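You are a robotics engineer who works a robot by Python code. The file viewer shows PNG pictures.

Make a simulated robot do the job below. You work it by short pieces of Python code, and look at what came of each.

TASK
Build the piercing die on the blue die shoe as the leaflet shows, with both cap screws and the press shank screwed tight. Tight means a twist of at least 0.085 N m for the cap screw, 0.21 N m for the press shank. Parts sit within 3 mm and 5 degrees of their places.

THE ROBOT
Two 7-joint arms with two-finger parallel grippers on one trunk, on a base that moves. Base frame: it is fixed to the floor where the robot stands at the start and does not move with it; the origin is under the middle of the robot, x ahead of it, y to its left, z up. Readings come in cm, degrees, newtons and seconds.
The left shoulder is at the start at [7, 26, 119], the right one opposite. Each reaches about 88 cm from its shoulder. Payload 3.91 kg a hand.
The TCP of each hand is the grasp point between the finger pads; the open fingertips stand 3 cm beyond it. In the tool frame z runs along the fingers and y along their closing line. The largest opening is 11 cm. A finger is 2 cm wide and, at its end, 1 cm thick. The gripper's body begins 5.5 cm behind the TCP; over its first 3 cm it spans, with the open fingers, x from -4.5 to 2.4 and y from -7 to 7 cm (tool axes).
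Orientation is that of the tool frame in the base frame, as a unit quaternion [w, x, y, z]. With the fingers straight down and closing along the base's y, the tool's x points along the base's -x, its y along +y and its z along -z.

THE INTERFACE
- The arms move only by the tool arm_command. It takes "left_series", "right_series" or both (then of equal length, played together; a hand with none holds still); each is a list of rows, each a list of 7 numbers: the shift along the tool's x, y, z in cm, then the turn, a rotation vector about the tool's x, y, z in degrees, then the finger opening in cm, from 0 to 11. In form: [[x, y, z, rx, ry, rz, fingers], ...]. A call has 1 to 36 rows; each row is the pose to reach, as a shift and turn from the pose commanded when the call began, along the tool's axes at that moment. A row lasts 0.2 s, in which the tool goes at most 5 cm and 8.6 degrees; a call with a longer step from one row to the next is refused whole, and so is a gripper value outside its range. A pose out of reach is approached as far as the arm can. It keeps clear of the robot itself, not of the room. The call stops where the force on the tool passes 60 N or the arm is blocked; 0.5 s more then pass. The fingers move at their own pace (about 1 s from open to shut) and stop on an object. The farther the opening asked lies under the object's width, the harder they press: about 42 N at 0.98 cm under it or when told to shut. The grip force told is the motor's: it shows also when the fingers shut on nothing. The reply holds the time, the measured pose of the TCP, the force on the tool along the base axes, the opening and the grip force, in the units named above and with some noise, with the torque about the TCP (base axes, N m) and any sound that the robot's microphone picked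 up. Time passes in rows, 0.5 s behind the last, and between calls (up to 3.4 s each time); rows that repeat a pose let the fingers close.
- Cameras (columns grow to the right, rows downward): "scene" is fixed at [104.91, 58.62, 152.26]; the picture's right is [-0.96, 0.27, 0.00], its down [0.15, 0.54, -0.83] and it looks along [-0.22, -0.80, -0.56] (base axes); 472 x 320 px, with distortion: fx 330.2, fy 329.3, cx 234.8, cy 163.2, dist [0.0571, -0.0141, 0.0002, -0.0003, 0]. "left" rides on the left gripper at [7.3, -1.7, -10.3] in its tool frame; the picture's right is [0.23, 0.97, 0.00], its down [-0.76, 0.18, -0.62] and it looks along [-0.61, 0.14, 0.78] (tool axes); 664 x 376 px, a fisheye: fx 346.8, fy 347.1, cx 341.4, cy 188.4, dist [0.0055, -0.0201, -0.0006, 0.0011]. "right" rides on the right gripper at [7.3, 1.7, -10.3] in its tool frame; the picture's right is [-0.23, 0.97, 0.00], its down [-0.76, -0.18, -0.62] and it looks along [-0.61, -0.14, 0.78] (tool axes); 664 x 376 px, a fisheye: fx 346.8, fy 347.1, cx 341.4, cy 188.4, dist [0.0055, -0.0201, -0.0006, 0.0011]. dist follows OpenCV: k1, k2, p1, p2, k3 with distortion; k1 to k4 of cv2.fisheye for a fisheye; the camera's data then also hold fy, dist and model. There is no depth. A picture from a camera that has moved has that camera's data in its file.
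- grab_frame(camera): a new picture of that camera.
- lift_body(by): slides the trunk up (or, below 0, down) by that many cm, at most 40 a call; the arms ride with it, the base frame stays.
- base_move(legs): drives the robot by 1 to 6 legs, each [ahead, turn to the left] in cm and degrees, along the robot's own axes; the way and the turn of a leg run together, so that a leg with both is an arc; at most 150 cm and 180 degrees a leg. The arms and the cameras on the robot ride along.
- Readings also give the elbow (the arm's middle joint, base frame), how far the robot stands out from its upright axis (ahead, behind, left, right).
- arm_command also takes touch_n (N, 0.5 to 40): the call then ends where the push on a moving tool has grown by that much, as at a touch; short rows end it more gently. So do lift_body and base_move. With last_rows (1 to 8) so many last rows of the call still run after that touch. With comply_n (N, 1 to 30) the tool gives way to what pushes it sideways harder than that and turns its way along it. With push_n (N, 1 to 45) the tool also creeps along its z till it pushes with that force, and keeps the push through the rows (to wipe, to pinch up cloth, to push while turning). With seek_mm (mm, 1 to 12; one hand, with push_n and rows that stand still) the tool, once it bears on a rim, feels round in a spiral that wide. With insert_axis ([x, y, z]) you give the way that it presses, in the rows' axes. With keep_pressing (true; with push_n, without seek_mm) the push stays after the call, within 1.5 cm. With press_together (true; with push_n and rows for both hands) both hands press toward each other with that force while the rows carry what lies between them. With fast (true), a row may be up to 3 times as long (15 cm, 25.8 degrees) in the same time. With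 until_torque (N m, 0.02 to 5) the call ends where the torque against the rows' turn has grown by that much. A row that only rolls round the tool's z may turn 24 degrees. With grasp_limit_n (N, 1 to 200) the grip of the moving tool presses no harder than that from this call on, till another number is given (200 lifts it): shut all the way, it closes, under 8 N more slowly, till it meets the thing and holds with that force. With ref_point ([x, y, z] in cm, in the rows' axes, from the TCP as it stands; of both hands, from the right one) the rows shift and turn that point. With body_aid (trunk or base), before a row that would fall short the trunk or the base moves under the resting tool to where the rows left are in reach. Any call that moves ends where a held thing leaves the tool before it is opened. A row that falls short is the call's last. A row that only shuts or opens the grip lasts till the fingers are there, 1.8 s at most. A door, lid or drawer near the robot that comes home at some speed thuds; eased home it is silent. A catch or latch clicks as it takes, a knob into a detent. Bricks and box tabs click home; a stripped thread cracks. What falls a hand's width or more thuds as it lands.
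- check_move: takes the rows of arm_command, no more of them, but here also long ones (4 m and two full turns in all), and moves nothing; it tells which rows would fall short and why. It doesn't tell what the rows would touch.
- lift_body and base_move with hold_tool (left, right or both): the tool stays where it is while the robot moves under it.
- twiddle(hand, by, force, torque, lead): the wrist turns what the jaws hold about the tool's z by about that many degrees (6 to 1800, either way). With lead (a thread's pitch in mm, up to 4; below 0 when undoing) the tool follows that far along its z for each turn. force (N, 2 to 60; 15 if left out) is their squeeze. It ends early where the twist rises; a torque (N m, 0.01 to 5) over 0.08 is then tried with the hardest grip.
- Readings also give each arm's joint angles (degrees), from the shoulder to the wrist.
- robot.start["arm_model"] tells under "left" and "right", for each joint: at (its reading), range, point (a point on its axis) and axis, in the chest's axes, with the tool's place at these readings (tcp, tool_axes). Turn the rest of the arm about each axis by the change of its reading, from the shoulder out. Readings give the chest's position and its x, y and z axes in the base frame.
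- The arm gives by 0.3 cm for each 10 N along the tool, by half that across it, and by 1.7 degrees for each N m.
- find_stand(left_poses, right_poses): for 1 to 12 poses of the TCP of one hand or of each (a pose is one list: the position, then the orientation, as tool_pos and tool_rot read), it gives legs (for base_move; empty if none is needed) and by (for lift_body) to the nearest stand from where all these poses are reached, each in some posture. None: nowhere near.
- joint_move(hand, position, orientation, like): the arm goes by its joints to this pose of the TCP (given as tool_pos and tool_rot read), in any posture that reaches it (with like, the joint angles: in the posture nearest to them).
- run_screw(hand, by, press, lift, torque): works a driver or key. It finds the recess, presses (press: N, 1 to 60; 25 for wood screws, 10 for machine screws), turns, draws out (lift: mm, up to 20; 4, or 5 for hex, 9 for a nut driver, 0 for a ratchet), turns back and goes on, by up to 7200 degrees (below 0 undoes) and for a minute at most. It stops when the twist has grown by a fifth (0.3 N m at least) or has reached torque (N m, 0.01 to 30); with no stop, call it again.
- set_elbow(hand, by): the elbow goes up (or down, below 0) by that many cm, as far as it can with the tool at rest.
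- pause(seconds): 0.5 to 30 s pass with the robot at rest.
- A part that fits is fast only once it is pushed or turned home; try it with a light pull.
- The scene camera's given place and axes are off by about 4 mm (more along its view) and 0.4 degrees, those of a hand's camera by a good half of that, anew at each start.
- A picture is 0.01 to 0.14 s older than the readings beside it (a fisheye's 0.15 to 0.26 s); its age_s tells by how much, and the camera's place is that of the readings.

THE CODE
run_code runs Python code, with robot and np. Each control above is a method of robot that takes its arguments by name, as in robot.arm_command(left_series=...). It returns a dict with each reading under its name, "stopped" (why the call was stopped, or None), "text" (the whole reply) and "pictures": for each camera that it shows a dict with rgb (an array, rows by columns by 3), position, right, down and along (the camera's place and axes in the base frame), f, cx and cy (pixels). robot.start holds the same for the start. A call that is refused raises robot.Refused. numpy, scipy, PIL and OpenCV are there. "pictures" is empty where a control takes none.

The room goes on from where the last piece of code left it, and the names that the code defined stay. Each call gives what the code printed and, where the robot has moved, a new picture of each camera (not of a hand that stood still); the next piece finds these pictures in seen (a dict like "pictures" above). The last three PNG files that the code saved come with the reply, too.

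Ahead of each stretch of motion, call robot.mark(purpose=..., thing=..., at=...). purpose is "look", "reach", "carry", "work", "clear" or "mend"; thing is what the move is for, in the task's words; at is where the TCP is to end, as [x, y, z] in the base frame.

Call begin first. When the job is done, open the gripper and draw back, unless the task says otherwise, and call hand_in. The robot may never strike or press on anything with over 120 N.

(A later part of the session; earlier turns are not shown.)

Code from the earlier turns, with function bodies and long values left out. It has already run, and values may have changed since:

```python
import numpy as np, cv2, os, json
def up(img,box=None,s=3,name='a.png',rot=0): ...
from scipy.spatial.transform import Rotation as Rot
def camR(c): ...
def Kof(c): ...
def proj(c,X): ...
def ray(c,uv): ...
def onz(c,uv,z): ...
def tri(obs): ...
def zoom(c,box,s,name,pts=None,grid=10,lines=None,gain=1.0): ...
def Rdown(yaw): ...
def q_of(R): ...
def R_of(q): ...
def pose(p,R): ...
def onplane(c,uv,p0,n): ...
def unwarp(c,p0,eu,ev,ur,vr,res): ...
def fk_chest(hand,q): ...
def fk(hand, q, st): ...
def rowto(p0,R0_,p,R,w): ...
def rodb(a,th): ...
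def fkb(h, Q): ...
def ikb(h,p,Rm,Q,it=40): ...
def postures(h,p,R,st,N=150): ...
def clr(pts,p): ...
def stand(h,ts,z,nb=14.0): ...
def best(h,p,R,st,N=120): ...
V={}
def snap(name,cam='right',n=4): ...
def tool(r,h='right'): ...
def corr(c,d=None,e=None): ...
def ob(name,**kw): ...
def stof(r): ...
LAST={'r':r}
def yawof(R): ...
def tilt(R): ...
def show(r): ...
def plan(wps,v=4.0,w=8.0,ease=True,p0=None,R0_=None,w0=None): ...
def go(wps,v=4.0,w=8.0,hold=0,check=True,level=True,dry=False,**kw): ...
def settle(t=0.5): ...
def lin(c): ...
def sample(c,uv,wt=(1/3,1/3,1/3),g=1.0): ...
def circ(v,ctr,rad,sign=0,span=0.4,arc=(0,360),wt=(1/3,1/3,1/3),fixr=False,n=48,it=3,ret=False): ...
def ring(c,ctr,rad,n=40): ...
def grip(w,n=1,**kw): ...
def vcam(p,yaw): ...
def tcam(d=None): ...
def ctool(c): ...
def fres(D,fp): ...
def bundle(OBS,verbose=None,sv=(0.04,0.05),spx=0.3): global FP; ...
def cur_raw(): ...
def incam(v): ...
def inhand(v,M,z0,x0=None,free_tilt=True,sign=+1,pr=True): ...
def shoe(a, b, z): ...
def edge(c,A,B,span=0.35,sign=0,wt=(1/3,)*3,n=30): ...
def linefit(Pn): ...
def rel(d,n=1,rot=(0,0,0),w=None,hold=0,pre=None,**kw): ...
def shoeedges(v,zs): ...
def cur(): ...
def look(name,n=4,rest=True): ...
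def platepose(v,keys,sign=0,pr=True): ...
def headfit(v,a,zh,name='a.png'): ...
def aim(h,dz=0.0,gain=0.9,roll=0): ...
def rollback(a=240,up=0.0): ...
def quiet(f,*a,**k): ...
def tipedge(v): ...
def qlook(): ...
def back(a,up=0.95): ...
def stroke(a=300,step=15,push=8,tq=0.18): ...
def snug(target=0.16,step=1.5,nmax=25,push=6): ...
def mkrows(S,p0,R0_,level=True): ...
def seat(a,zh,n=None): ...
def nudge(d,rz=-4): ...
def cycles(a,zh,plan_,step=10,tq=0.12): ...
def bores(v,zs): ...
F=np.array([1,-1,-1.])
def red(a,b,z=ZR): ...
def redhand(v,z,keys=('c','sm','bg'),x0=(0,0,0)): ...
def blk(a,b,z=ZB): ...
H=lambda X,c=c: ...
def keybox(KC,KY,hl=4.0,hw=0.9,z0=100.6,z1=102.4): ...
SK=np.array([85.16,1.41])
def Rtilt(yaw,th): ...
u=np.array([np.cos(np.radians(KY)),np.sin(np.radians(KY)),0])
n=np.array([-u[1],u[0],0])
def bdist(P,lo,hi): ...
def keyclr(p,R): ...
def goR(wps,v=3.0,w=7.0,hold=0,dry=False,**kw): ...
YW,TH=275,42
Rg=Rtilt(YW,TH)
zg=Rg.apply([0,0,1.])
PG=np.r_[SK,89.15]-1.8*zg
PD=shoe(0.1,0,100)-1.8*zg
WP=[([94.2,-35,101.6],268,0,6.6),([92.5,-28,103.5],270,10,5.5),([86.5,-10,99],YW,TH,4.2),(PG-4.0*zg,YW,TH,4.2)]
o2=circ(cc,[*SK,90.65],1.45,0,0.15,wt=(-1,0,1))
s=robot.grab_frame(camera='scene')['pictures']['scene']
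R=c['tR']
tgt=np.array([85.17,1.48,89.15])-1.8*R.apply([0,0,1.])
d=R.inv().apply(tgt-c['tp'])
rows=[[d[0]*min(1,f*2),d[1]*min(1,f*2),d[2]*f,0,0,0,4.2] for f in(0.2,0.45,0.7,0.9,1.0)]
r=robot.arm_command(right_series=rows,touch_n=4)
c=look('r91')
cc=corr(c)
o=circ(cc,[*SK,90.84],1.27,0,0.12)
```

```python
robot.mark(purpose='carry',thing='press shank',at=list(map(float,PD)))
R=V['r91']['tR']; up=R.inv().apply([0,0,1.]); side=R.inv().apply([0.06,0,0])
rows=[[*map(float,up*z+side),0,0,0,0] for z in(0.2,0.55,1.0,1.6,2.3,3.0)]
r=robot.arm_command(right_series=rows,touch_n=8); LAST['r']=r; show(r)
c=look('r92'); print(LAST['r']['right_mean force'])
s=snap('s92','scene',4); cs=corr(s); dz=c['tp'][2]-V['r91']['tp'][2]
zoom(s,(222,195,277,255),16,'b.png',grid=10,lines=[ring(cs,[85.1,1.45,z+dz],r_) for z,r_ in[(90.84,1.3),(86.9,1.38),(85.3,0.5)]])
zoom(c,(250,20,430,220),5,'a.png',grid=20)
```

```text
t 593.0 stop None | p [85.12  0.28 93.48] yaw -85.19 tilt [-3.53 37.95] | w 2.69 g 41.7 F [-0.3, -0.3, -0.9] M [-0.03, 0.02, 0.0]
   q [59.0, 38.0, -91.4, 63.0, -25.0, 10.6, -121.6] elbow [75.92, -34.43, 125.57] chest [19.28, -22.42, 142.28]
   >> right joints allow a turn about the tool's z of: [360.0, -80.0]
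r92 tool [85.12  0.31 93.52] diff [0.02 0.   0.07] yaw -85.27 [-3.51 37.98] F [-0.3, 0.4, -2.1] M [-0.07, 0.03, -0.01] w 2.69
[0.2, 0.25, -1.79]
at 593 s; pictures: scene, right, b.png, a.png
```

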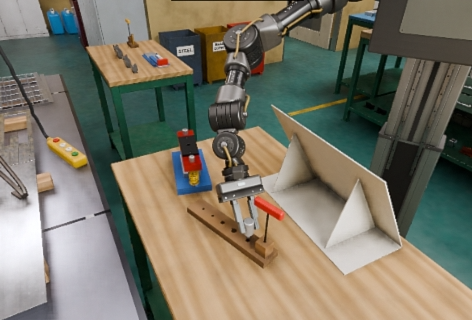

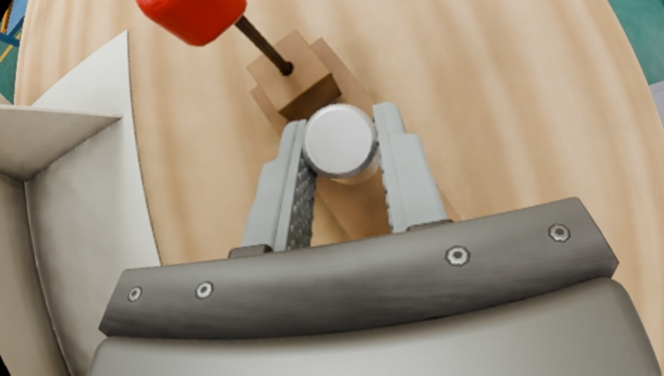

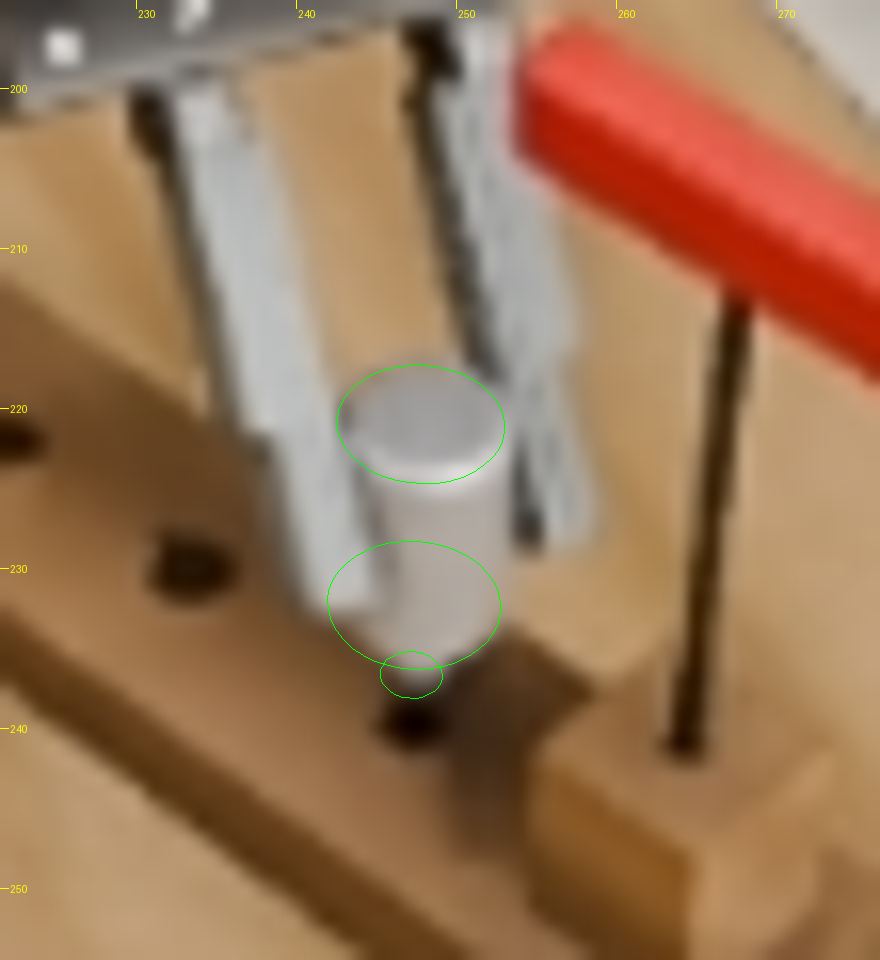

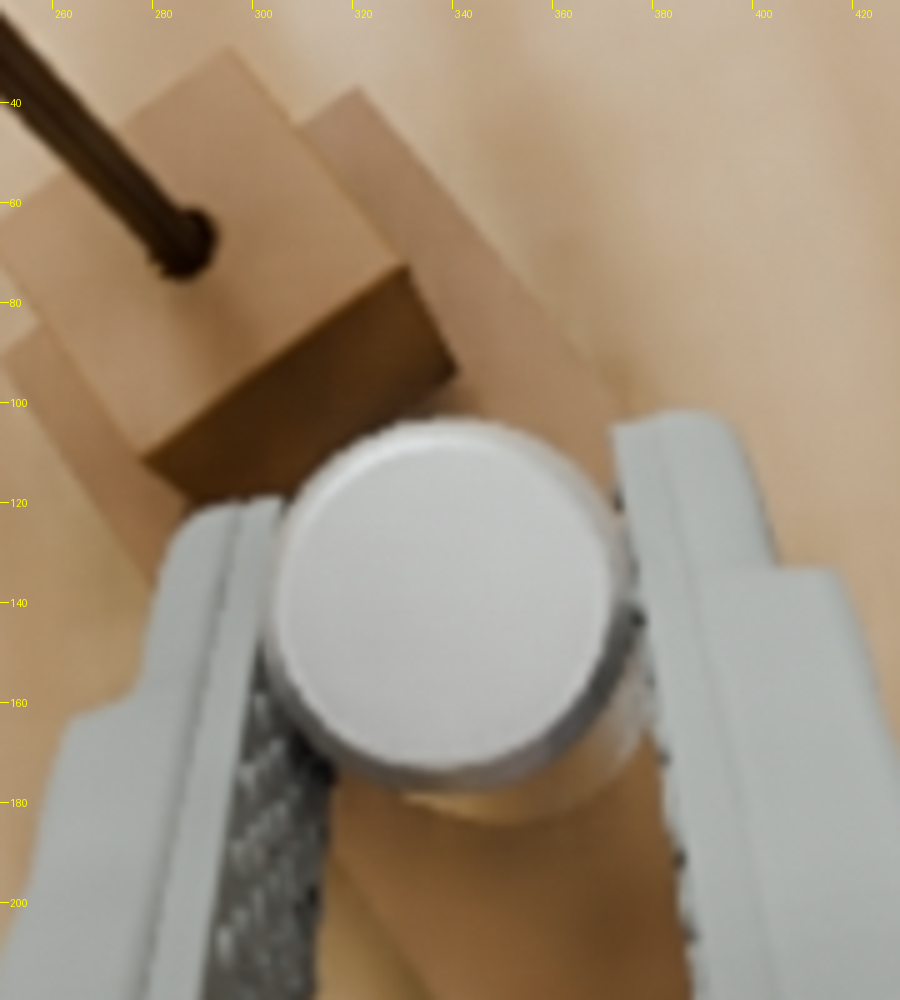

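```python
for v in('r91','r92'):
    c=V[v]; cc=corr(c); dz=c['tp'][2]-V['r91']['tp'][2]; b=c['tp']+[-0.1,1.24,0]; 
    t=circ(cc,[b[0],b[1],90.84+dz],1.2,-1,0.1,arc=(170,350),wt=(1,1,1)); t2=circ(cc,[b[0],b[1],90.64+dz],1.38,0,0.08,wt=(-1,0,1),arc=(20,290),fixr=False); bt=circ(cc,[b[0],b[1],86.95+dz],1.38,0,0.12,arc=(270,360),fixr=True)
    print(v,'top',(t[0]-c['tp']).round(3),round(t[1],3),'rim',(t2[0]-c['tp']).round(3),round(t2[1],3),'bottom',(bt[0]-c['tp']).round(3))
    if v=='r91': zoom(c,(280,85,400,205),8,'a.png',grid=20,lines=[ring(cc,t[0],t[1]),ring(cc,t2[0],t2[1]),ring(cc,bt[0],1.38)],gain=1.3)
HC=np.array([94.13,-34.98]); ZK=96.3
fin=np.r_[HC-[-0.1,1.24],102.2]
goR([([86.5,-4,96.5],YW,TH,0),([90,-18,103],YW,TH,0),([92,-30,103.2],YW,TH,0),(fin,YW,TH,0)],v=2.6)
c=look('r93'); cc=corr(c)
zoom(c,(220,0,460,250),4,'b.png',grid=20,gain=1.5,lines=[ring(cc,[*(HC+a*(shoe(1,0,0)-shoe(0,0,0))[:2]),ZK],r_) for a,r_ in[(0,.57),(4.8,.37),(-4.8,.37)]])
```

```text
r91 top [-0.1   1.17  0.33] 1.232 rim [-0.1   1.28  0.13] 1.323 bottom [-0.07  1.13 -3.56]
r92 top [-0.1   1.17  0.33] 1.236 rim [-0.12  1.18  0.13] 1.416 bottom [-0.09  1.12 -3.56]
t 597.4 stop None | p [ 94.32 -36.27 102.3 ] yaw -85.03 tilt [-3.5 38.3] | w 2.69 g 41.4 F [0.3, 0.5, -2.3] M [-0.02, -0.03, -0.06]
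   q [59.3, 75.6, -93.3, 65.1, -31.3, 42.2, -140.5] elbow [73.41, -56.79, 135.7] chest [19.29, -22.44, 142.28]
   >> right joints allow a turn about the tool's z of: [350.0, -50.0]
r93 tool [ 94.37 -36.27 102.25] diff [ 0.06 -0.02 -0.1 ] yaw -85.02 [-3.48 38.32] F [0.3, 0.2, -1.8] M [-0.01, -0.02, 0.01] w 2.69
at 598 s; pictures: scene, right, a.png, b.png
```

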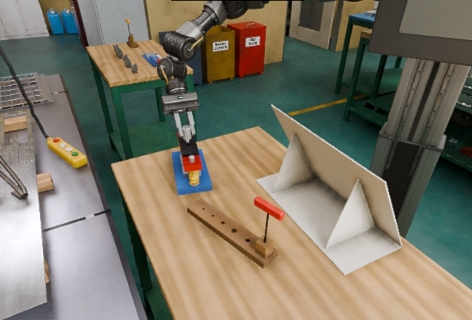

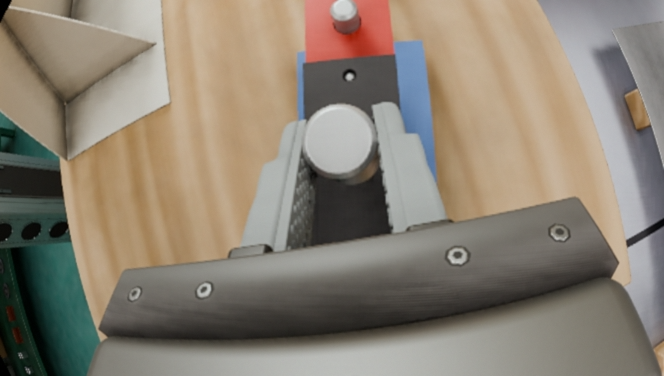

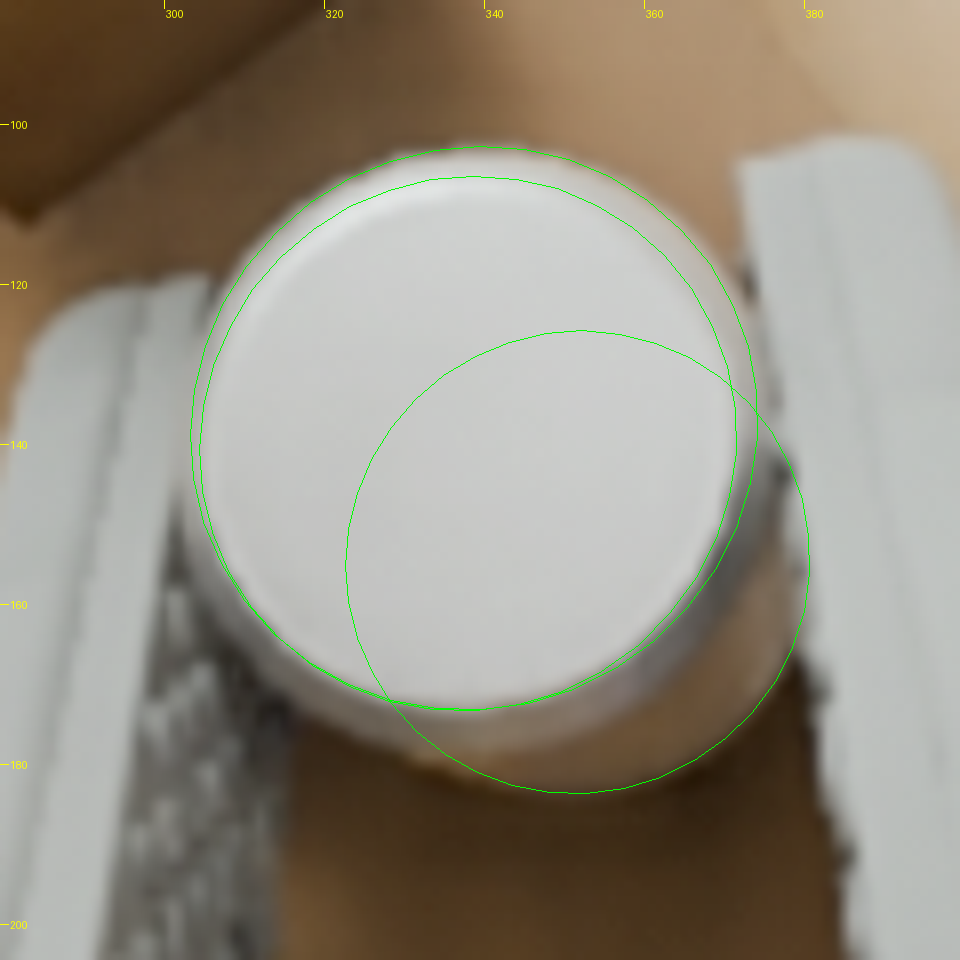

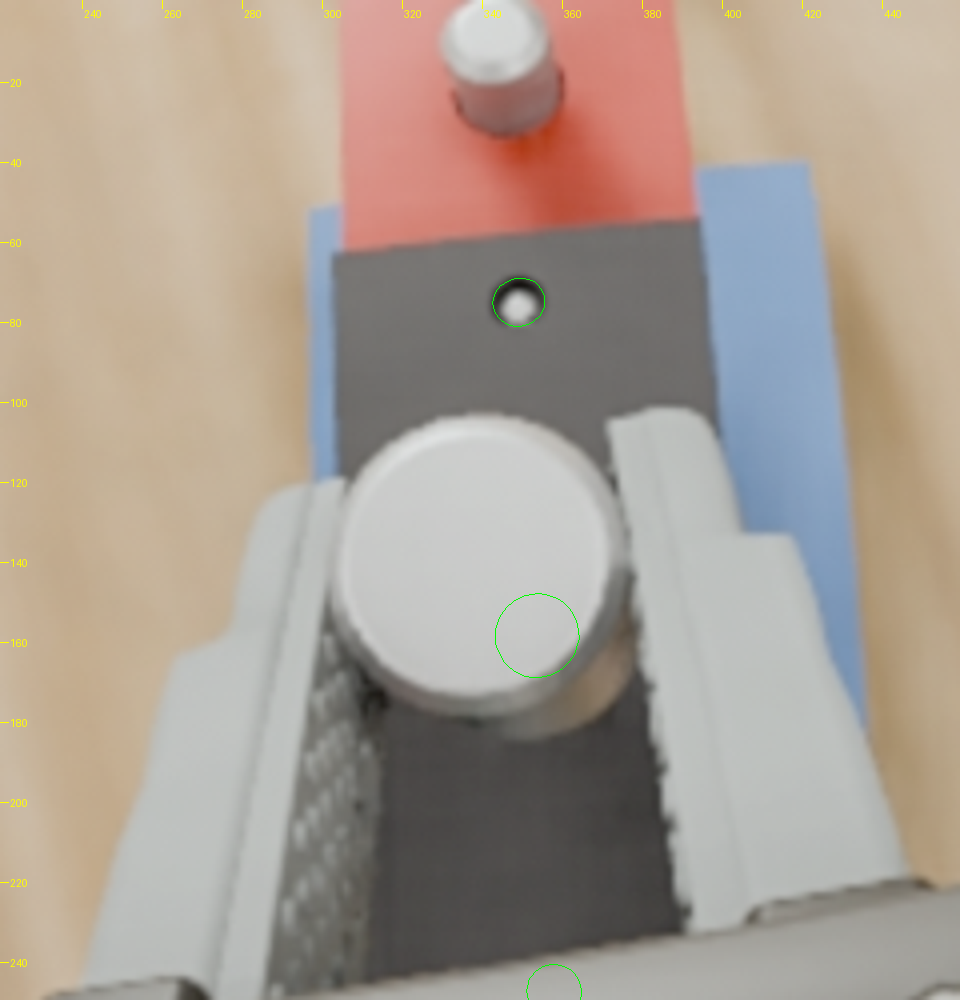

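```python
c=V['r93']; cc=corr(c); us=shoe(1,0,0)-shoe(0,0,0); bs=shoe(0,1,0)-shoe(0,0,0); C0=np.r_[HC,ZK]
o=circ(cc,C0+4.8*us,0.38,1,0.25,arc=(-30,210)); print('dowel hole',o[:4])
od=circ(cc,C0+4.8*us-[0,0,0.22],0.2,-1,0.5); print('dowel',od[:4])
Ls=[]
for b in(2.7,-2.7):
    E=edge(cc,C0+3.4*us+b*bs,C0+5.8*us+b*bs,0.3,0,wt=(0,0,1)); print(b,linefit(E)); Ls.append(linefit(E))
print('width',np.linalg.norm(Ls[0][0]-Ls[1][0]),'centre from edges',(Ls[0][0]+Ls[1][0])/2-4.6*us)
E=edge(cc,C0+6*us-2.2*bs,C0+6*us+2.2*bs,0.3,0,wt=(1,0,0)); print('end',linefit(E))
print('centre from dowel hole',o[0]-4.8*us)
dz=c['tp'][2]-V['r91']['tp'][2]; b=c['tp']+[-0.1,1.17,0]
t=circ(cc,[b[0],b[1],90.84+dz],1.22,-1,0.1,arc=(170,350)); bt=circ(cc,[b[0],b[1],86.95+dz],1.39,-1,0.12,arc=(270,350),fixr=True); print('shank top',t[:2],'bottom',bt[:2])
```

```text
dowel hole (array([ 94.29, -30.19,  96.3 ]), np.float64(0.3919683142637592), array([349.01,  75.22]), np.float64(0.006988539263393715))
dowel (array([ 94.27, -30.17,  96.08]), np.float64(0.2228717573369745), array([349.07,  76.26]), np.float64(0.005831779805413989))
2.7 (array([ 96.98, -30.48,  96.3 ]), np.float64(88.06770359605143), np.float64(0.011588798759273943))
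-2.7 (array([ 91.59, -30.28,  96.3 ]), np.float64(87.97475640060316), np.float64(0.01121904895478083))
width 5.391223825003778 centre from edges [ 94.11 -34.98  96.3 ]
end (array([ 94.35, -29.09,  96.3 ]), np.float64(-2.132110812611947), np.float64(0.008306076295491639))
centre from dowel hole [ 94.12 -34.99  96.3 ]
shank top (array([ 94.26, -35.1 , 102.58]), np.float64(1.2410207417268695)) bottom (array([ 94.27, -35.12,  98.69]), 1.39)
at 598 s; pictures: none, as the robot has not moved
```

```python
R=V['r93']['tR']; up=R.inv().apply([0,0,1.]); side=R.inv().apply([-0.145,0.125,0])
zs=[0.15,0.35,0.55]+list(np.arange(0.7,2.75,0.12))
rows=[[*map(float,-up*z+side*min(1,(i+1)/2)),0,0,0,0] for i,z in enumerate(zs)]
r=robot.arm_command(right_series=rows,touch_n=5); LAST['r']=r; show(r)
c=look('r94'); cc=corr(c); print(LAST['r']['right_mean force'])
o=circ(cc,C0+4.8*us,0.38,1,0.25,arc=(-30,210)); print('centre from dowel hole',o[0]-4.8*us)
dz=c['tp'][2]-V['r91']['tp'][2]; b=c['tp']+[-0.1,1.17,0]
t=circ(cc,[b[0],b[1],90.84+dz],1.22,-1,0.1,arc=(170,350)); bt=circ(cc,[b[0],b[1],86.95+dz],1.39,-1,0.12,arc=(270,350),fixr=True); print('shank top',t[:2],'bottom',bt[:2])
s=snap('s94','scene',4); zoom(s,(160,95,215,175),12,'b.png',grid=10)
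```

```text
t 601.3 stop stopped in row 15 (right hand): the force on the tool changed by as much as was asked; the commanded pose now lies on the row's line, as far along as the tool got | p [ 94.12 -36.08 100.54] yaw -84.89 tilt [-3.45 38.22] | w 2.69 g 42.3 F [-0.4, -0.5, -2.0] M [-0.08, -0.07, -0.03]
   q [56.7, 74.2, -93.1, 63.5, -28.6, 42.4, -140.1] elbow [73.88, -56.42, 134.97] chest [19.28, -22.44, 142.27]
   >> right joints allow a turn about the tool's z of: [350.0, -60.0]
   >> stopped in row 15 (right hand): the force on the tool changed by as much as was asked; the commanded pose now lies on the row's line, as far along as the tool got
r94 tool [ 94.15 -36.12 100.49] diff [ 0.08 -0.09 -0.11] yaw -84.92 [-3.43 38.2 ] F [0.4, 0.4, -2.4] M [-0.07, -0.12, 0.0] w 2.69
[0.1, -0.25, -1.93]
centre from dowel hole [ 94.06 -34.99  96.3 ]
shank top (array([ 94.04, -34.94, 100.82]), np.float64(1.242388800486003)) bottom (array([ 94.07, -34.99,  96.93]), 1.39)
at 602 s; pictures: scene, right, b.png
```

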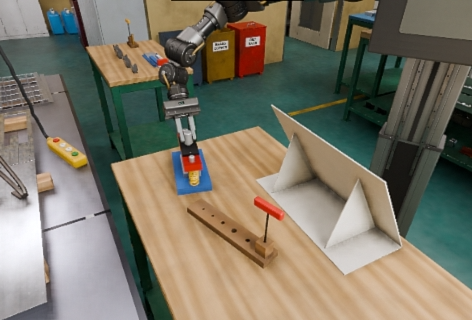

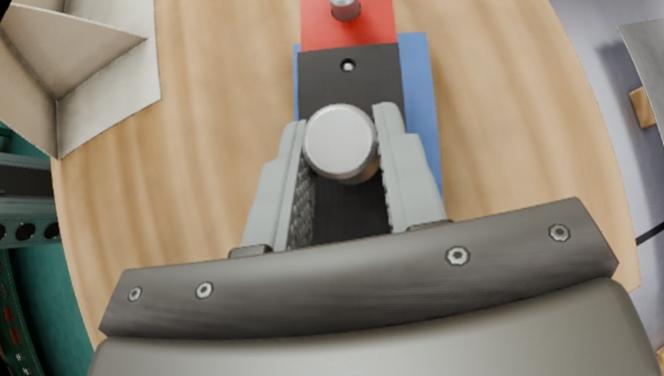

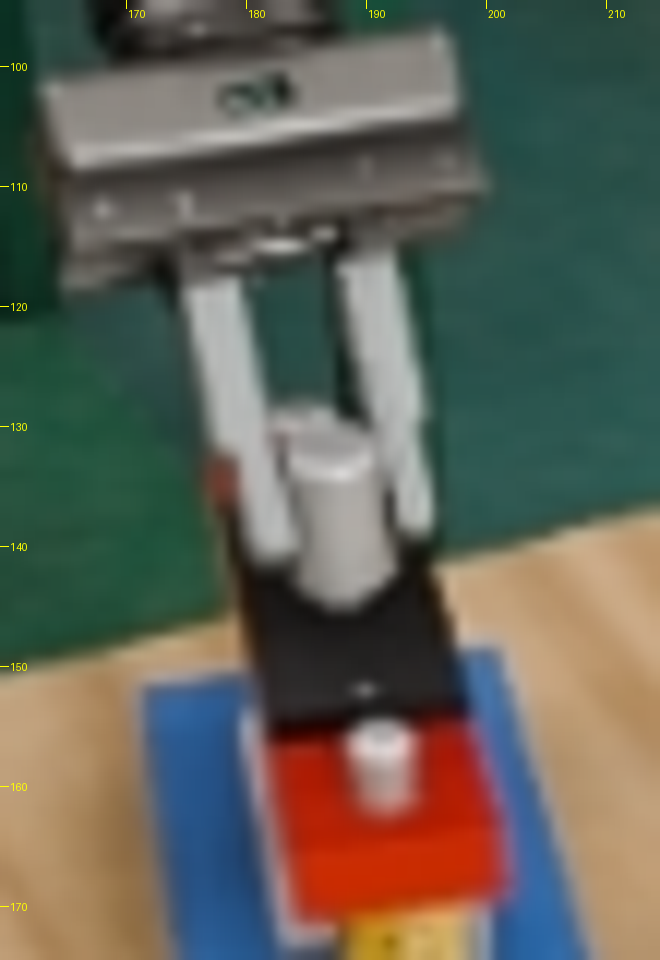

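```python
robot.mark(purpose='reach',thing='press shank',at=[94.09,-34.98,100.35])
grip(3.7)
goR([([94.09,-34.98,100.4],275,0,3.7)],v=2,w=7)
c=look('r95'); hc=incam('r95'); zt=100.82-c['tp'][2]
t=circ(hc,[0,0,zt],1.23,0,0.1); t2=circ(hc,[0,0,zt-0.2],1.39,0,0.1,arc=(120,240),fixr=True); bt=circ(hc,[0,0,zt-3.89],1.39,-1,0.15,arc=(-55,55),fixr=True); print(t[:4],t2[:2],bt[:2])
cc=corr(c); H=lambda X,c=c: c['tR'].inv().apply(np.array(X)-c['tp'])*F
o=circ(cc,C0+4.8*us,0.38,1,0.25,arc=(-60,240)); print('hole in hand',H(o[0]-4.8*us))
zoom(c,(260,20,440,230),5,'a.png',grid=20,gain=1.2,lines=[ring(hc,t[0],t[1]),ring(hc,bt[0],1.39)])
```

```text
t 602.4 stop None | p [ 94.08 -36.22 100.65] yaw -84.89 tilt [-3.45 38.22] | w 3.69 g 0.0 F [0.6, 0.4, 0.5] M [0.02, -0.02, 0.02]
   q [56.5, 74.2, -93.0, 63.8, -28.4, 42.2, -140.0] elbow [73.77, -56.66, 134.85] chest [19.26, -22.43, 142.16]
   >> right joints allow a turn about the tool's z of: [350.0, -60.0]
t 605.0 stop None | p [ 94.17 -34.95 100.42] yaw -85.06 tilt [-0.01  0.32] | w 3.69 g 0.1 F [-0.1, -0.1, -0.6] M [-0.04, -0.01, -0.02]
   q [76.2, 63.2, -102.0, 70.0, -64.8, 2.5, -135.3] elbow [77.61, -48.89, 137.02] chest [19.28, -22.4, 142.16]
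   >> right joints allow a turn about the tool's z of: [320.0, -40.0]
r95 tool [ 94.22 -35.03 100.46] diff [ 0.06 -0.19  0.08] yaw -85.04 [0.01 0.35] F [-0.7, 0.3, -0.7] M [0.01, 0.01, -0.01] w 3.69
(array([-0.19,  0.13,  0.36]), np.float64(1.2496765445335902), array([342.18, 182.64]), np.float64(0.019982680112621415)) (array([-0.2 ,  0.15,  0.16]), 1.39) (array([-0.08,  0.12, -3.53]), 1.39)
hole in hand [ 0.02  0.09 -4.16]
at 606 s; pictures: scene, right, a.png
```

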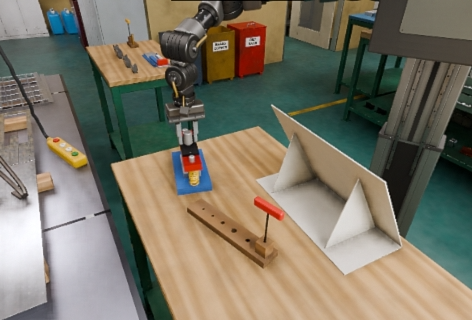

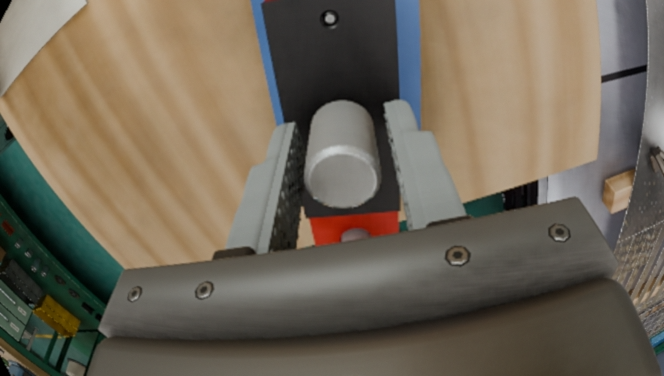

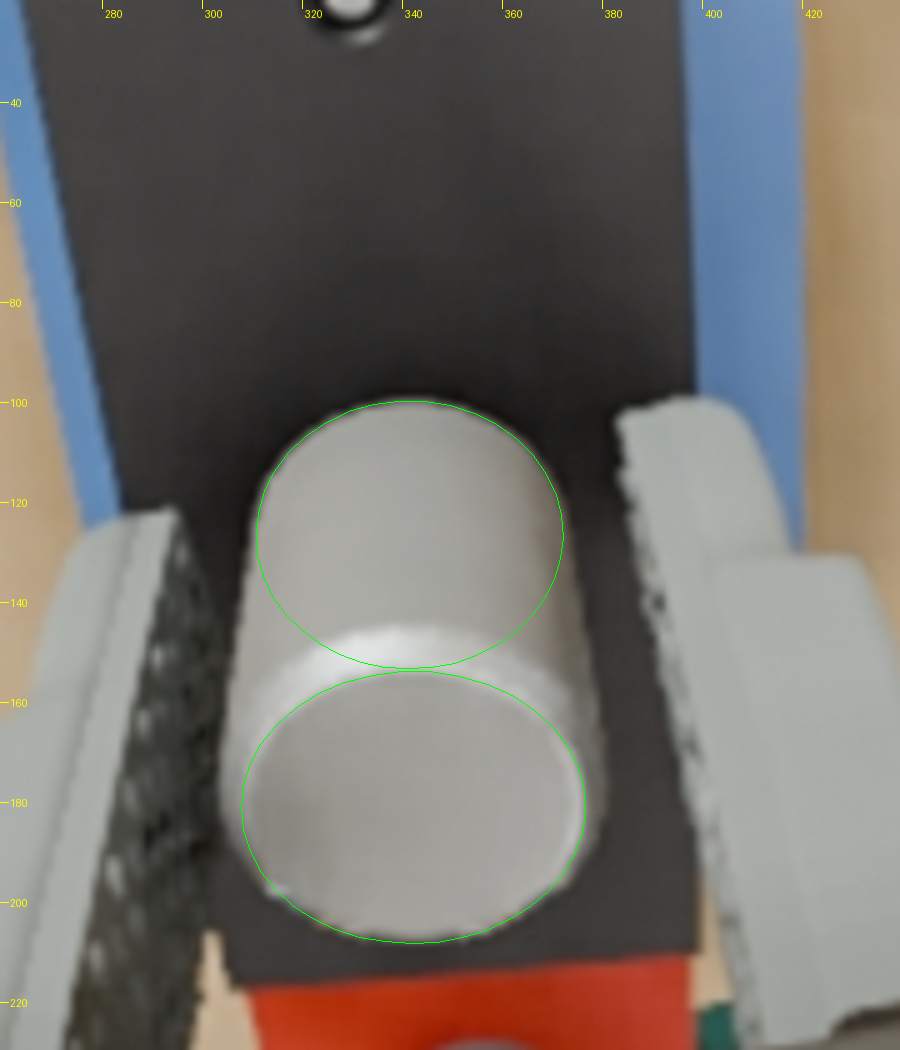

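```python
robot.mark(purpose='work',thing='press shank',at=[94.1,-34.98,99.7])
c=V['r95']; Rl=Rdown(yawof(c['tR'])); rv=(c['tR'].inv()*Rl).as_rotvec(degrees=True); print(rv)
r=robot.arm_command(right_series=[[-0.02,-0.11,0,float(rv[0])*0.8,float(rv[1])*0.8,0,3.3]]); LAST['r']=r; show(r)
r=robot.twiddle(hand='right',by=720,force=15,torque=0.33,lead=1.5); LAST['r']=r; LAST['wcmd']=r['right_width']; show(r)
def shk(v,pr=True):
    c=V[v]; hc=incam(v); zt=100.7-c['tp'][2]
    t=circ(hc,[0,0,zt],1.23,0,0.25); t=circ(hc,t[0],1.235,0,0.1)
    print(v,'top fit',t[0].round(3),round(t[1],3),round(t[3],3),'uv',t[2].round(1))
    return hc,t
c=look('r96'); hc,t=shk('r96')
zoom(c,(260,20,440,230),5,'a.png',grid=20,gain=1.2,lines=[ring(hc,t[0],t[1])])
```

```text
[ 0.04 -0.35 -0.  ]
t 606.5 stop None | p [ 94.07 -34.96 100.25] yaw -85.06 tilt [ 0.34 -0.31] | w 3.29 g 0.1 F [-0.2, -0.1, 0.0] M [0.01, 0.0, -0.03]
   q [76.3, 63.1, -102.1, 70.6, -65.0, 1.6, -134.6] elbow [77.61, -48.89, 137.02] chest [19.27, -22.44, 142.16]
   >> right joints allow a turn about the tool's z of: [320.0, -40.0]
t 672.3 stop None | p [ 94.07 -35.01  99.92] yaw -39.62 tilt [-0.78  0.53] | w 4.29 g 0.1 F [-0.7, -0.9, 0.0] M [0.02, -0.02, -0.02]
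   q [49.1, 59.0, -48.6, 60.8, -84.5, -18.6, 164.9] elbow [75.66, -48.85, 129.21] chest [19.27, -22.5, 142.09]
   >> fingers rolled: 697.0
   >> strokes: 10
r96 tool [ 94.09 -35.05  99.94] diff [ 0.07 -0.06  0.05] yaw -39.62 [-0.8  0.5] F [-1.1, -0.9, -1.2] M [0.02, 0.02, -0.01] w 4.29
r96 top fit [ 0.03 -0.02  0.76] 1.202 0.011 uv [344.9 183.8]
at 673 s; pictures: scene, right, a.png
```

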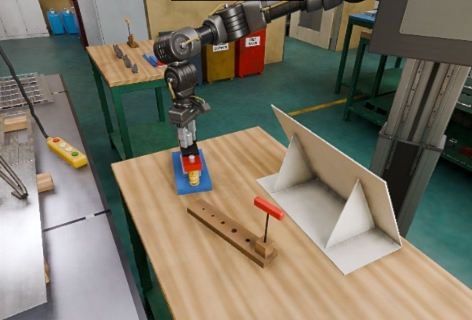

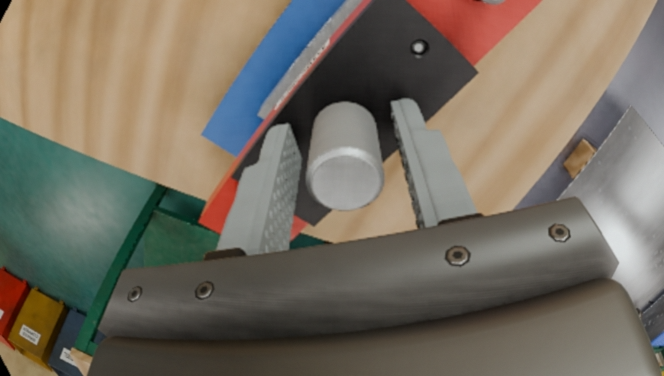

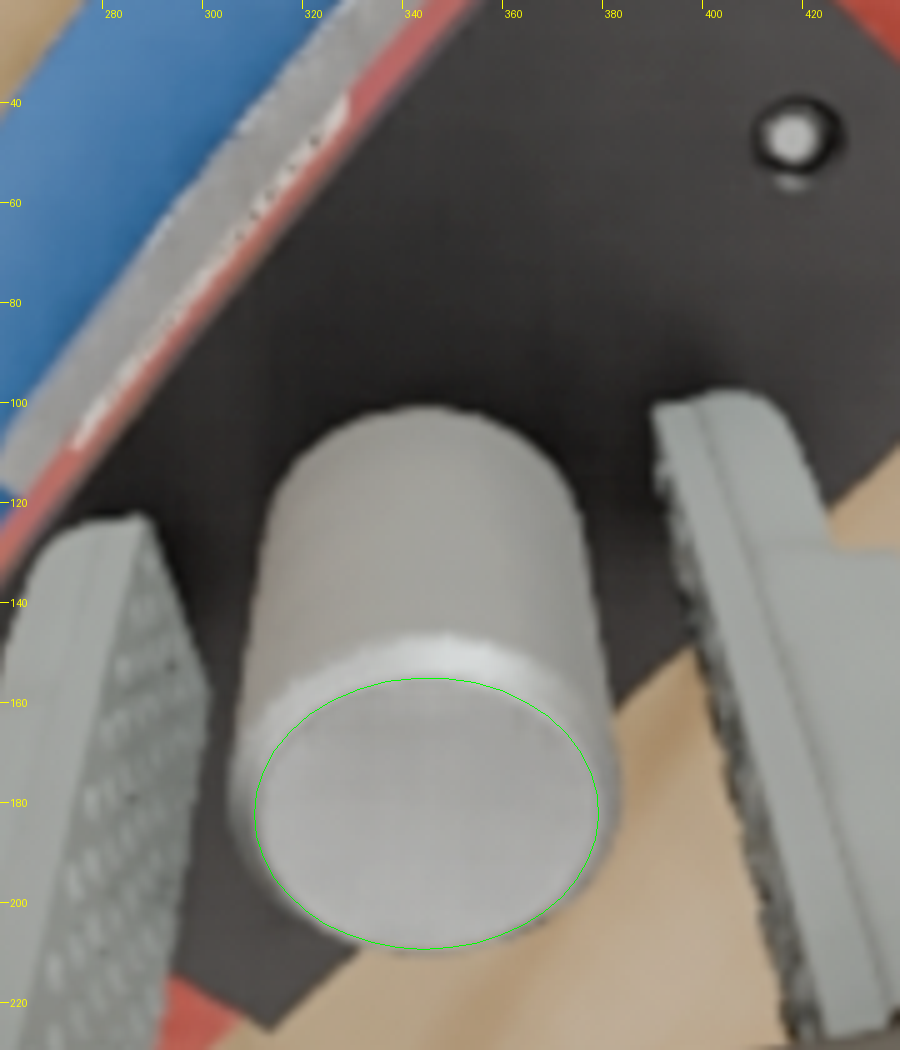

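```python
def gap(v,ztop0=100.5,pr=True,img=None):
    c=V[v]; cc=corr(c)
    # plate centre from its long edges, end and dowel hole, wherever they show
    obs=[]; L=[]
    for a in(4.8,-4.8):
        uv=proj(cc,C0+a*us)
        if 10<uv[1]<215 and 100<uv[0]<600 and not(abs(uv[0]-345)<110 and uv[1]>110):
            o=circ(cc,C0+a*us-[0,0,0.22],0.22,-1,0.9); o=circ(cc,o[0],0.22,-1,0.5); obs.append(o[0]+[0,0,0.22]-a*us); L.append(ring(cc,o[0],o[1]))
    ctr=np.mean(obs,0) if obs else C0.copy()
    res=[]
    for z in np.arange(ztop0-0.5,ztop0+0.51,0.25):
        t=circ(cc,[ctr[0],ctr[1],z],1.235,0,0.2); res.append((t[3],z,t))
    t=min(res,key=lambda x:x[0])[2]; t=circ(cc,t[0],1.235,0,0.1); rr=ray(cc,t[2]); P=np.array(cc['position'])
    k=((ctr-P)[:2]@rr[:2])/(rr[:2]@rr[:2]); top=P+k*rr
    az=np.degrees(np.arctan2(*(P-ctr)[[1,0]]))
    zb=top[2]-3.89; b=circ(cc,[ctr[0],ctr[1],zb],1.39,-1,0.2,arc=(az-50,az+50),fixr=True); rb=ray(cc,b[2]); k=((ctr-P)[:2]@rb[:2])/(rb[:2]@rb[:2]); bot=P+k*rb
    print(v,'centre',ctr.round(2),len(obs),'top',top.round(2),'r',round(t[1]*np.linalg.norm(top-P)/np.linalg.norm(t[0]-P),3),'bottom',bot.round(2))
    if img: zoom(c,(250,0,470,230),4,img,grid=20,gain=1.3,lines=L+[ring(cc,t[0],t[1]),ring(cc,b[0],1.39)])
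    return top[2],bot[2]
gap('r95',100.9); gap('r96',100.5,img='a.png')
s=snap('s96','scene',4); zoom(s,(160,95,215,175),12,'b.png',grid=10)
print(LAST['r']['text'])
```

```text
r95 centre [ 94.12 -35.06  96.3 ] 1 top [ 94.13 -35.07 101.04] r 1.218 bottom [ 94.12 -35.06  97.04]
r96 centre [ 94.13 -35.03  96.3 ] 1 top [ 94.1  -35.06 100.65] r 1.197 bottom [ 94.1  -35.06  96.7 ]
clock: 672.8
left_tool_pos: [48.67, 21.36, 135.42]
left_tool_rot: [-0.003, -0.358, 0.934, 0.0]
left_force: [-0.1, -0.4, -0.9]
left_mean force: [-0.37, -0.13, -0.04]
left_moment: [-0.03, 0.04, 0.0]
left_width: 11.03
left_grip_force: 0.1
left_joint angles: [122.5, 16.9, -102.2, 96.5, -84.4, 30.8, 167.9]
left_elbow: [25.4, 28.61, 161.38]
right_tool_pos: [94.06, -35.02, 99.92]
right_tool_rot: [-0.008, 0.339, 0.941, 0.002]
right_force: [-1.1, -0.9, -1.2]
right_mean force: [-0.09, 0.03, 0.08]
right_moment: [0.02, 0.02, -0.01]
right_width: 4.29
right_grip_force: 0.1
right_joint angles: [49.1, 59.0, -48.6, 60.8, -84.5, -18.6, 164.9]
right_elbow: [75.66, -48.85, 129.21]
trunk travel left (down, up): [-93.0, 1.0]
robot x, y, heading: [19.24, -22.49, 41.6]
stands out: [55.9, 28.4, 40.7, 67.7]
chest position: [19.27, -22.49, 142.09]
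chest axes: [[0.7466, 0.6652, -0.0002], [-0.6652, 0.7466, 0.0002], [0.0002, 0.0, 1.0]]
at 673 s; pictures: a.png, b.png
```

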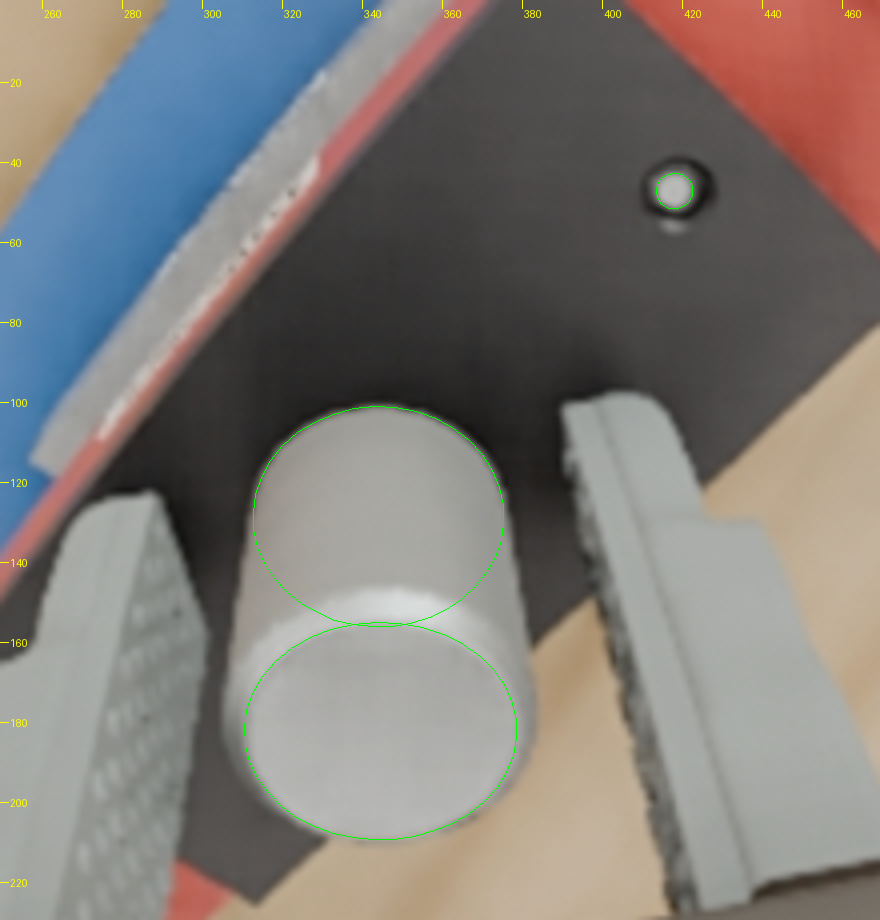

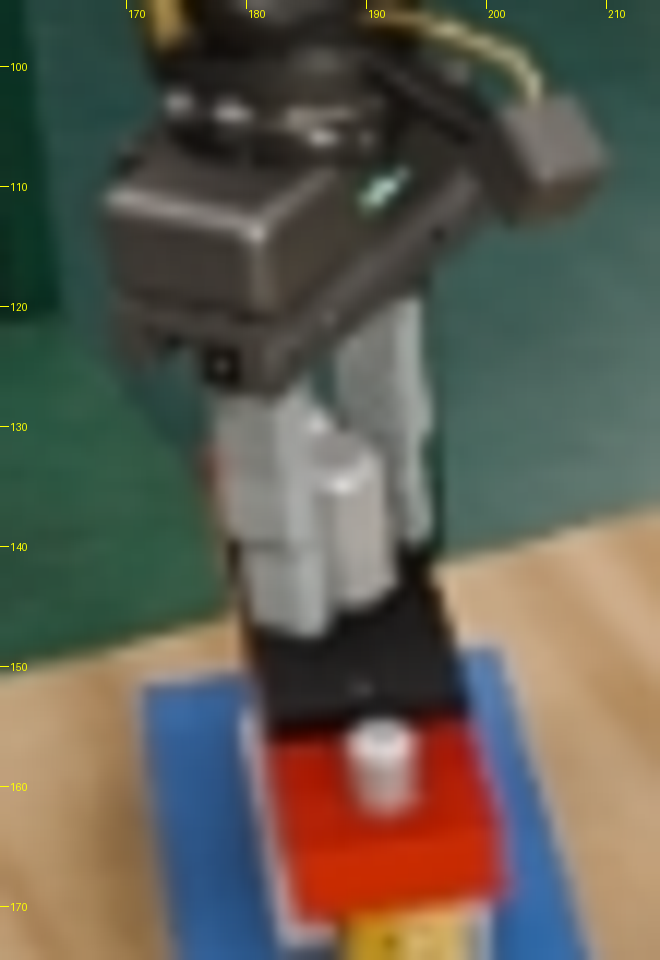

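```python
rows=[[0,0,0,0,0,-24.0*i,3.9] for i in range(1,13)]
print(robot.check_move(right_series=rows)['text'])
```

```text
every row is in reach
at 673 s; pictures: scene
```

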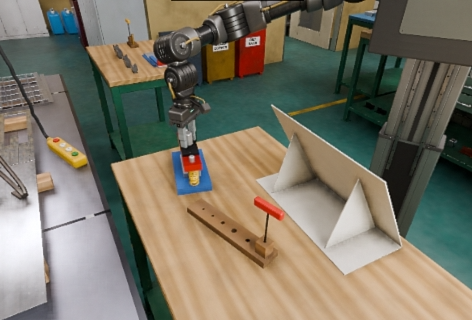

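```python
def backopen(a,dxy=(0,0),z=100.0,w=3.9):
    p,R=cur(); Rr=R.inv()*Rdown(yawof(R)); rv=Rr.as_rotvec(degrees=True)*0.8; Rr=Rot.from_rotvec(rv,degrees=True)
    sh=R.inv().apply([dxy[0],dxy[1],z-p[2]]); rows=[[*sh,*rv,w]]
    for b in np.linspace(0,a,int(np.ceil(a/23))+1)[1:]:
        v=(Rr*Rot.from_euler('z',-b,degrees=True)).as_rotvec(degrees=True)
        if b>170 and v[2]>0: v=v*(1-360/np.linalg.norm(v))
        rows.append([*sh,*v,w])
    rows=[[float(x) for x in r_] for r_ in rows]
    t=robot.check_move(right_series=rows)['text']
    if 'every row' not in t: print(t); return None
    r=robot.arm_command(right_series=rows); LAST['r']=r; LAST['wcmd']=w; show(r); return r
def turn(a=285,step=16,push=3,tq=0.22):
    y0=yawof(cur()[1]); n=int(np.ceil(a/step)); rows=[[0,0,0,0,0,float(b),0] for b in np.linspace(0,a,n+1)[1:]]
    r=robot.arm_command(right_series=rows,push_n=push,until_torque=tq); LAST['r']=r; LAST['wcmd']=0; show(r)
    t=(y0-yawof(cur()[1])+20)%360-20; print('turned',round(t)); return r,t
r=backopen(290)
if r is not None and not r['stopped']:
    c=look('r97'); gap('r97',100.6); print('tcp',c['tp'])
```

```text
t 676.2 stop None | p [ 94.12 -35.11  99.97] yaw -109.70 tilt [-0.13  0.19] | w 3.88 g 0.0 F [0.2, -0.2, 0.2] M [0.03, 0.0, -0.01]
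   q [78.0, 62.9, -106.5, 70.3, -62.3, 4.0, -109.5] elbow [77.69, -48.7, 137.35] chest [19.3, -22.5, 142.32]
   >> right joints allow a turn about the tool's z of: [290.0, -70.0]
r97 tool [ 94.14 -35.11  99.91] diff [-0.01 -0.1  -0.11] yaw -109.70 [-0.14  0.15] F [0.0, 0.0, 0.5] M [0.03, 0.0, -0.03] w 3.88
r97 centre [ 94.14 -35.    96.3 ] 1 top [ 94.16 -35.01 100.66] r 1.201 bottom [ 94.13 -35.    96.74]
tcp [ 94.14 -35.11  99.91]
at 677 s; pictures: scene, right
```

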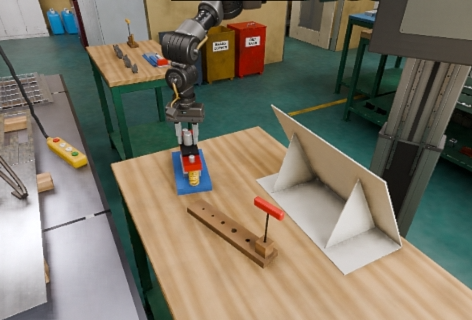

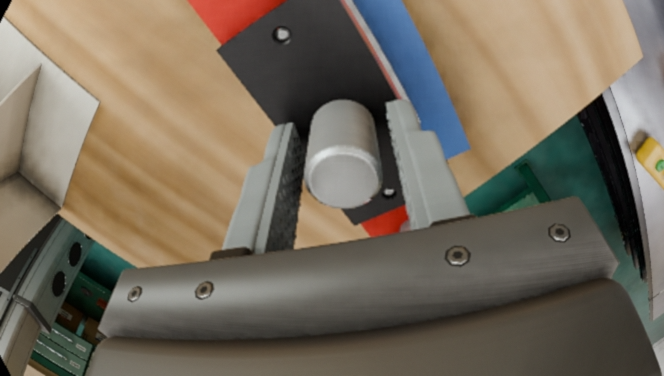

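```python
d=V['r97']['tR'].inv().apply([0.0,0.08,0])
r=robot.arm_command(right_series=[[float(d[0]),float(d[1]),0,0,0,0,2.8]]); LAST['r']=r
grip(0,grasp_limit_n=30)
r,t=turn(265)
TOT=697+t
c=look('r98'); gap('r98',100.5); print('tcp',c['tp'],LAST['r']['right_mean force'])
```

```text
t 677.9 stop None | p [ 94.02 -35.12 100.07] yaw -109.70 tilt [-0.07  0.09] | w 2.75 g 27.4 F [-0.6, 0.1, 1.2] M [0.03, -0.09, 0.05]
   q [78.1, 62.6, -106.6, 70.1, -62.6, 3.9, -109.4] elbow [77.6, -48.38, 137.0] chest [19.28, -22.46, 142.33]
   >> right joints allow a turn about the tool's z of: [290.0, -70.0]
t 681.8 stop None | p [ 94.13 -35.12  99.91] yaw -14.82 tilt [ 0.1  -0.13] | w 2.74 g 27.0 F [-0.9, -1.3, 3.1] M [-0.04, -0.01, 0.0]
   q [52.4, 60.4, -57.3, 63.0, -80.9, -15.1, 142.7] elbow [76.31, -49.09, 130.77] chest [19.26, -22.46, 142.33]
   >> right joints allow a turn about the tool's z of: [30.0, -330.0]
turned 265
r98 tool [ 94.19 -35.09  99.9 ] diff [ 0.11  0.07 -0.02] yaw -14.82 [ 0.06 -0.1 ] F [0.5, 0.0, 3.3] M [-0.01, -0.01, 0.02] w 2.74
r98 centre [ 94.18 -35.07  96.3 ] 1 top [ 94.17 -35.08 100.54] r 1.22 bottom [ 94.17 -35.09  96.58]
tcp [ 94.19 -35.09  99.9 ] [0.07, 0.16, 2.82]
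at 682 s; pictures: scene, right
```

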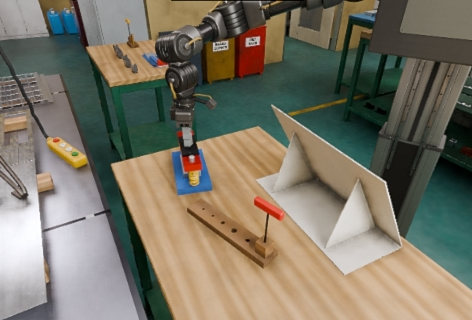

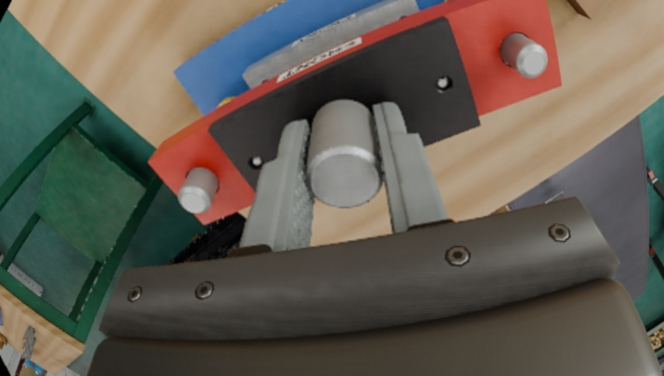

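```python
for k in range(3):
    grip(3.9)
    r=backopen(300,z=99.95)
    if r is None or r['stopped']: break
    grip(0,grasp_limit_n=30)
    r,t=turn(300,step=15,tq=0.2); TOT+=t
    if r['stopped']: break
    print('z',r['right_tool_pos'])
print('total',TOT)
c=look('r99'); gap('r99',100.3,img='a.png'); print('tcp',c['tp'],LAST['r']['right_mean force'])
```

```text
t 683.3 stop None | p [ 94.01 -34.91  99.86] yaw -14.82 tilt [-0.01 -0.11] | w 3.93 g 0.0 F [0.1, 0.0, 0.5] M [0.02, -0.04, 0.03]
   q [52.3, 60.4, -57.3, 63.3, -80.8, -15.2, 143.0] elbow [75.98, -48.98, 130.73] chest [19.29, -22.46, 142.32]
   >> right joints allow a turn about the tool's z of: [30.0, -330.0]
t 686.8 stop None | p [ 94.15 -35.07 100.07] yaw -74.31 tilt [-0.09  0.07] | w 3.93 g 0.1 F [-0.3, 0.2, -0.1] M [0.01, -0.02, 0.01]
   q [82.7, 62.2, -114.7, 71.5, -59.2, 6.2, -142.3] elbow [77.81, -48.41, 137.89] chest [19.16, -22.46, 141.91]
   >> right joints allow a turn about the tool's z of: [330.0, -40.0]
t 688.1 stop None | p [ 94.16 -35.05 100.07] yaw -74.79 tilt [0. 0.] | w 2.77 g 24.9 F [-1.1, 0.8, 0.8] M [-0.1, -0.02, 0.02]
   q [82.6, 62.2, -114.6, 71.3, -59.3, 6.3, -141.9] elbow [77.67, -48.21, 138.05] chest [19.14, -22.44, 141.91]
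   >> right joints allow a turn about the tool's z of: [330.0, -40.0]
t 692.7 stop None | p [ 94.19 -35.11  99.75] yaw -14.95 tilt [ 0.11 -0.01] | w 2.77 g 24.8 F [1.1, 1.1, 3.2] M [-0.23, 0.02, 0.02]
   q [52.7, 60.7, -57.9, 63.6, -80.7, -14.9, 143.3] elbow [75.88, -49.05, 130.74] chest [19.32, -22.47, 142.01]
   >> right joints allow a turn about the tool's z of: [30.0, -330.0]
turned 300
z [94.19, -35.11, 99.75]
t 693.8 stop None | p [ 94.22 -35.12  99.72] yaw -15.17 tilt [ 0.23 -0.03] | w 3.96 g 0.1 F [-0.6, -0.1, 0.0] M [-0.02, 0.0, 0.0]
   q [52.8, 60.6, -57.9, 63.4, -80.7, -14.9, 143.3] elbow [75.88, -49.05, 130.74] chest [19.34, -22.5, 142.0]
   >> right joints allow a turn about the tool's z of: [30.0, -330.0]
t 697.3 stop None | p [ 94.11 -35.07  99.98] yaw -74.15 tilt [-0.3   0.37] | w 3.96 g 0.0 F [0.6, 0.3, 0.5] M [-0.01, -0.01, 0.01]
   q [83.2, 62.3, -115.1, 71.4, -59.2, 6.8, -142.5] elbow [78.05, -48.16, 138.0] chest [19.31, -22.54, 141.73]
   >> right joints allow a turn about the tool's z of: [330.0, -40.0]
t 698.7 stop None | p [ 94.1  -35.06  99.99] yaw -74.56 tilt [-0.13  0.39] | w 2.73 g 24.9 F [-1.6, 0.1, 0.8] M [0.09, -0.06, 0.0]
   q [83.1, 62.3, -114.9, 71.4, -59.3, 6.8, -142.0] elbow [78.05, -48.16, 138.0] chest [19.28, -22.55, 141.73]
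   >> right joints allow a turn about the tool's z of: [330.0, -40.0]
t 702.0 stop stopped in row 15 (right hand): the torque grew by the amount asked; the commanded pose is now the measured one | p [ 94.02 -35.22  99.71] yaw 96.73 tilt [-0.01  0.16] | w 2.72 g 25.3 F [-0.5, -1.3, 0.9] M [-0.07, 0.06, -0.2]
   q [62.6, 62.9, -77.3, 66.6, -74.1, -6.3, 36.4] elbow [76.65, -49.53, 133.48] chest [19.3, -22.58, 141.72]
   >> right joints allow a turn about the tool's z of: [140.0, -220.0]
   >> stopped in row 15 (right hand): the torque grew by the amount asked; the commanded pose is now the measured one
turned 189
total 1451.001672192872
r99 tool [ 94.06 -35.18  99.81] diff [0.08 0.08 0.21] yaw 96.77 [-0.06  0.15] F [-1.3, -1.7, 1.0] M [0.02, 0.04, -0.23] w 2.7
r99 centre [ 94.05 -35.01  96.3 ] 1 top [ 94.04 -35.01 100.36] r 1.23 bottom [ 94.04 -35.01  96.42]
tcp [ 94.06 -35.18  99.81] [-0.33, -1.72, 0.78]
at 703 s; pictures: scene, right, a.png
```

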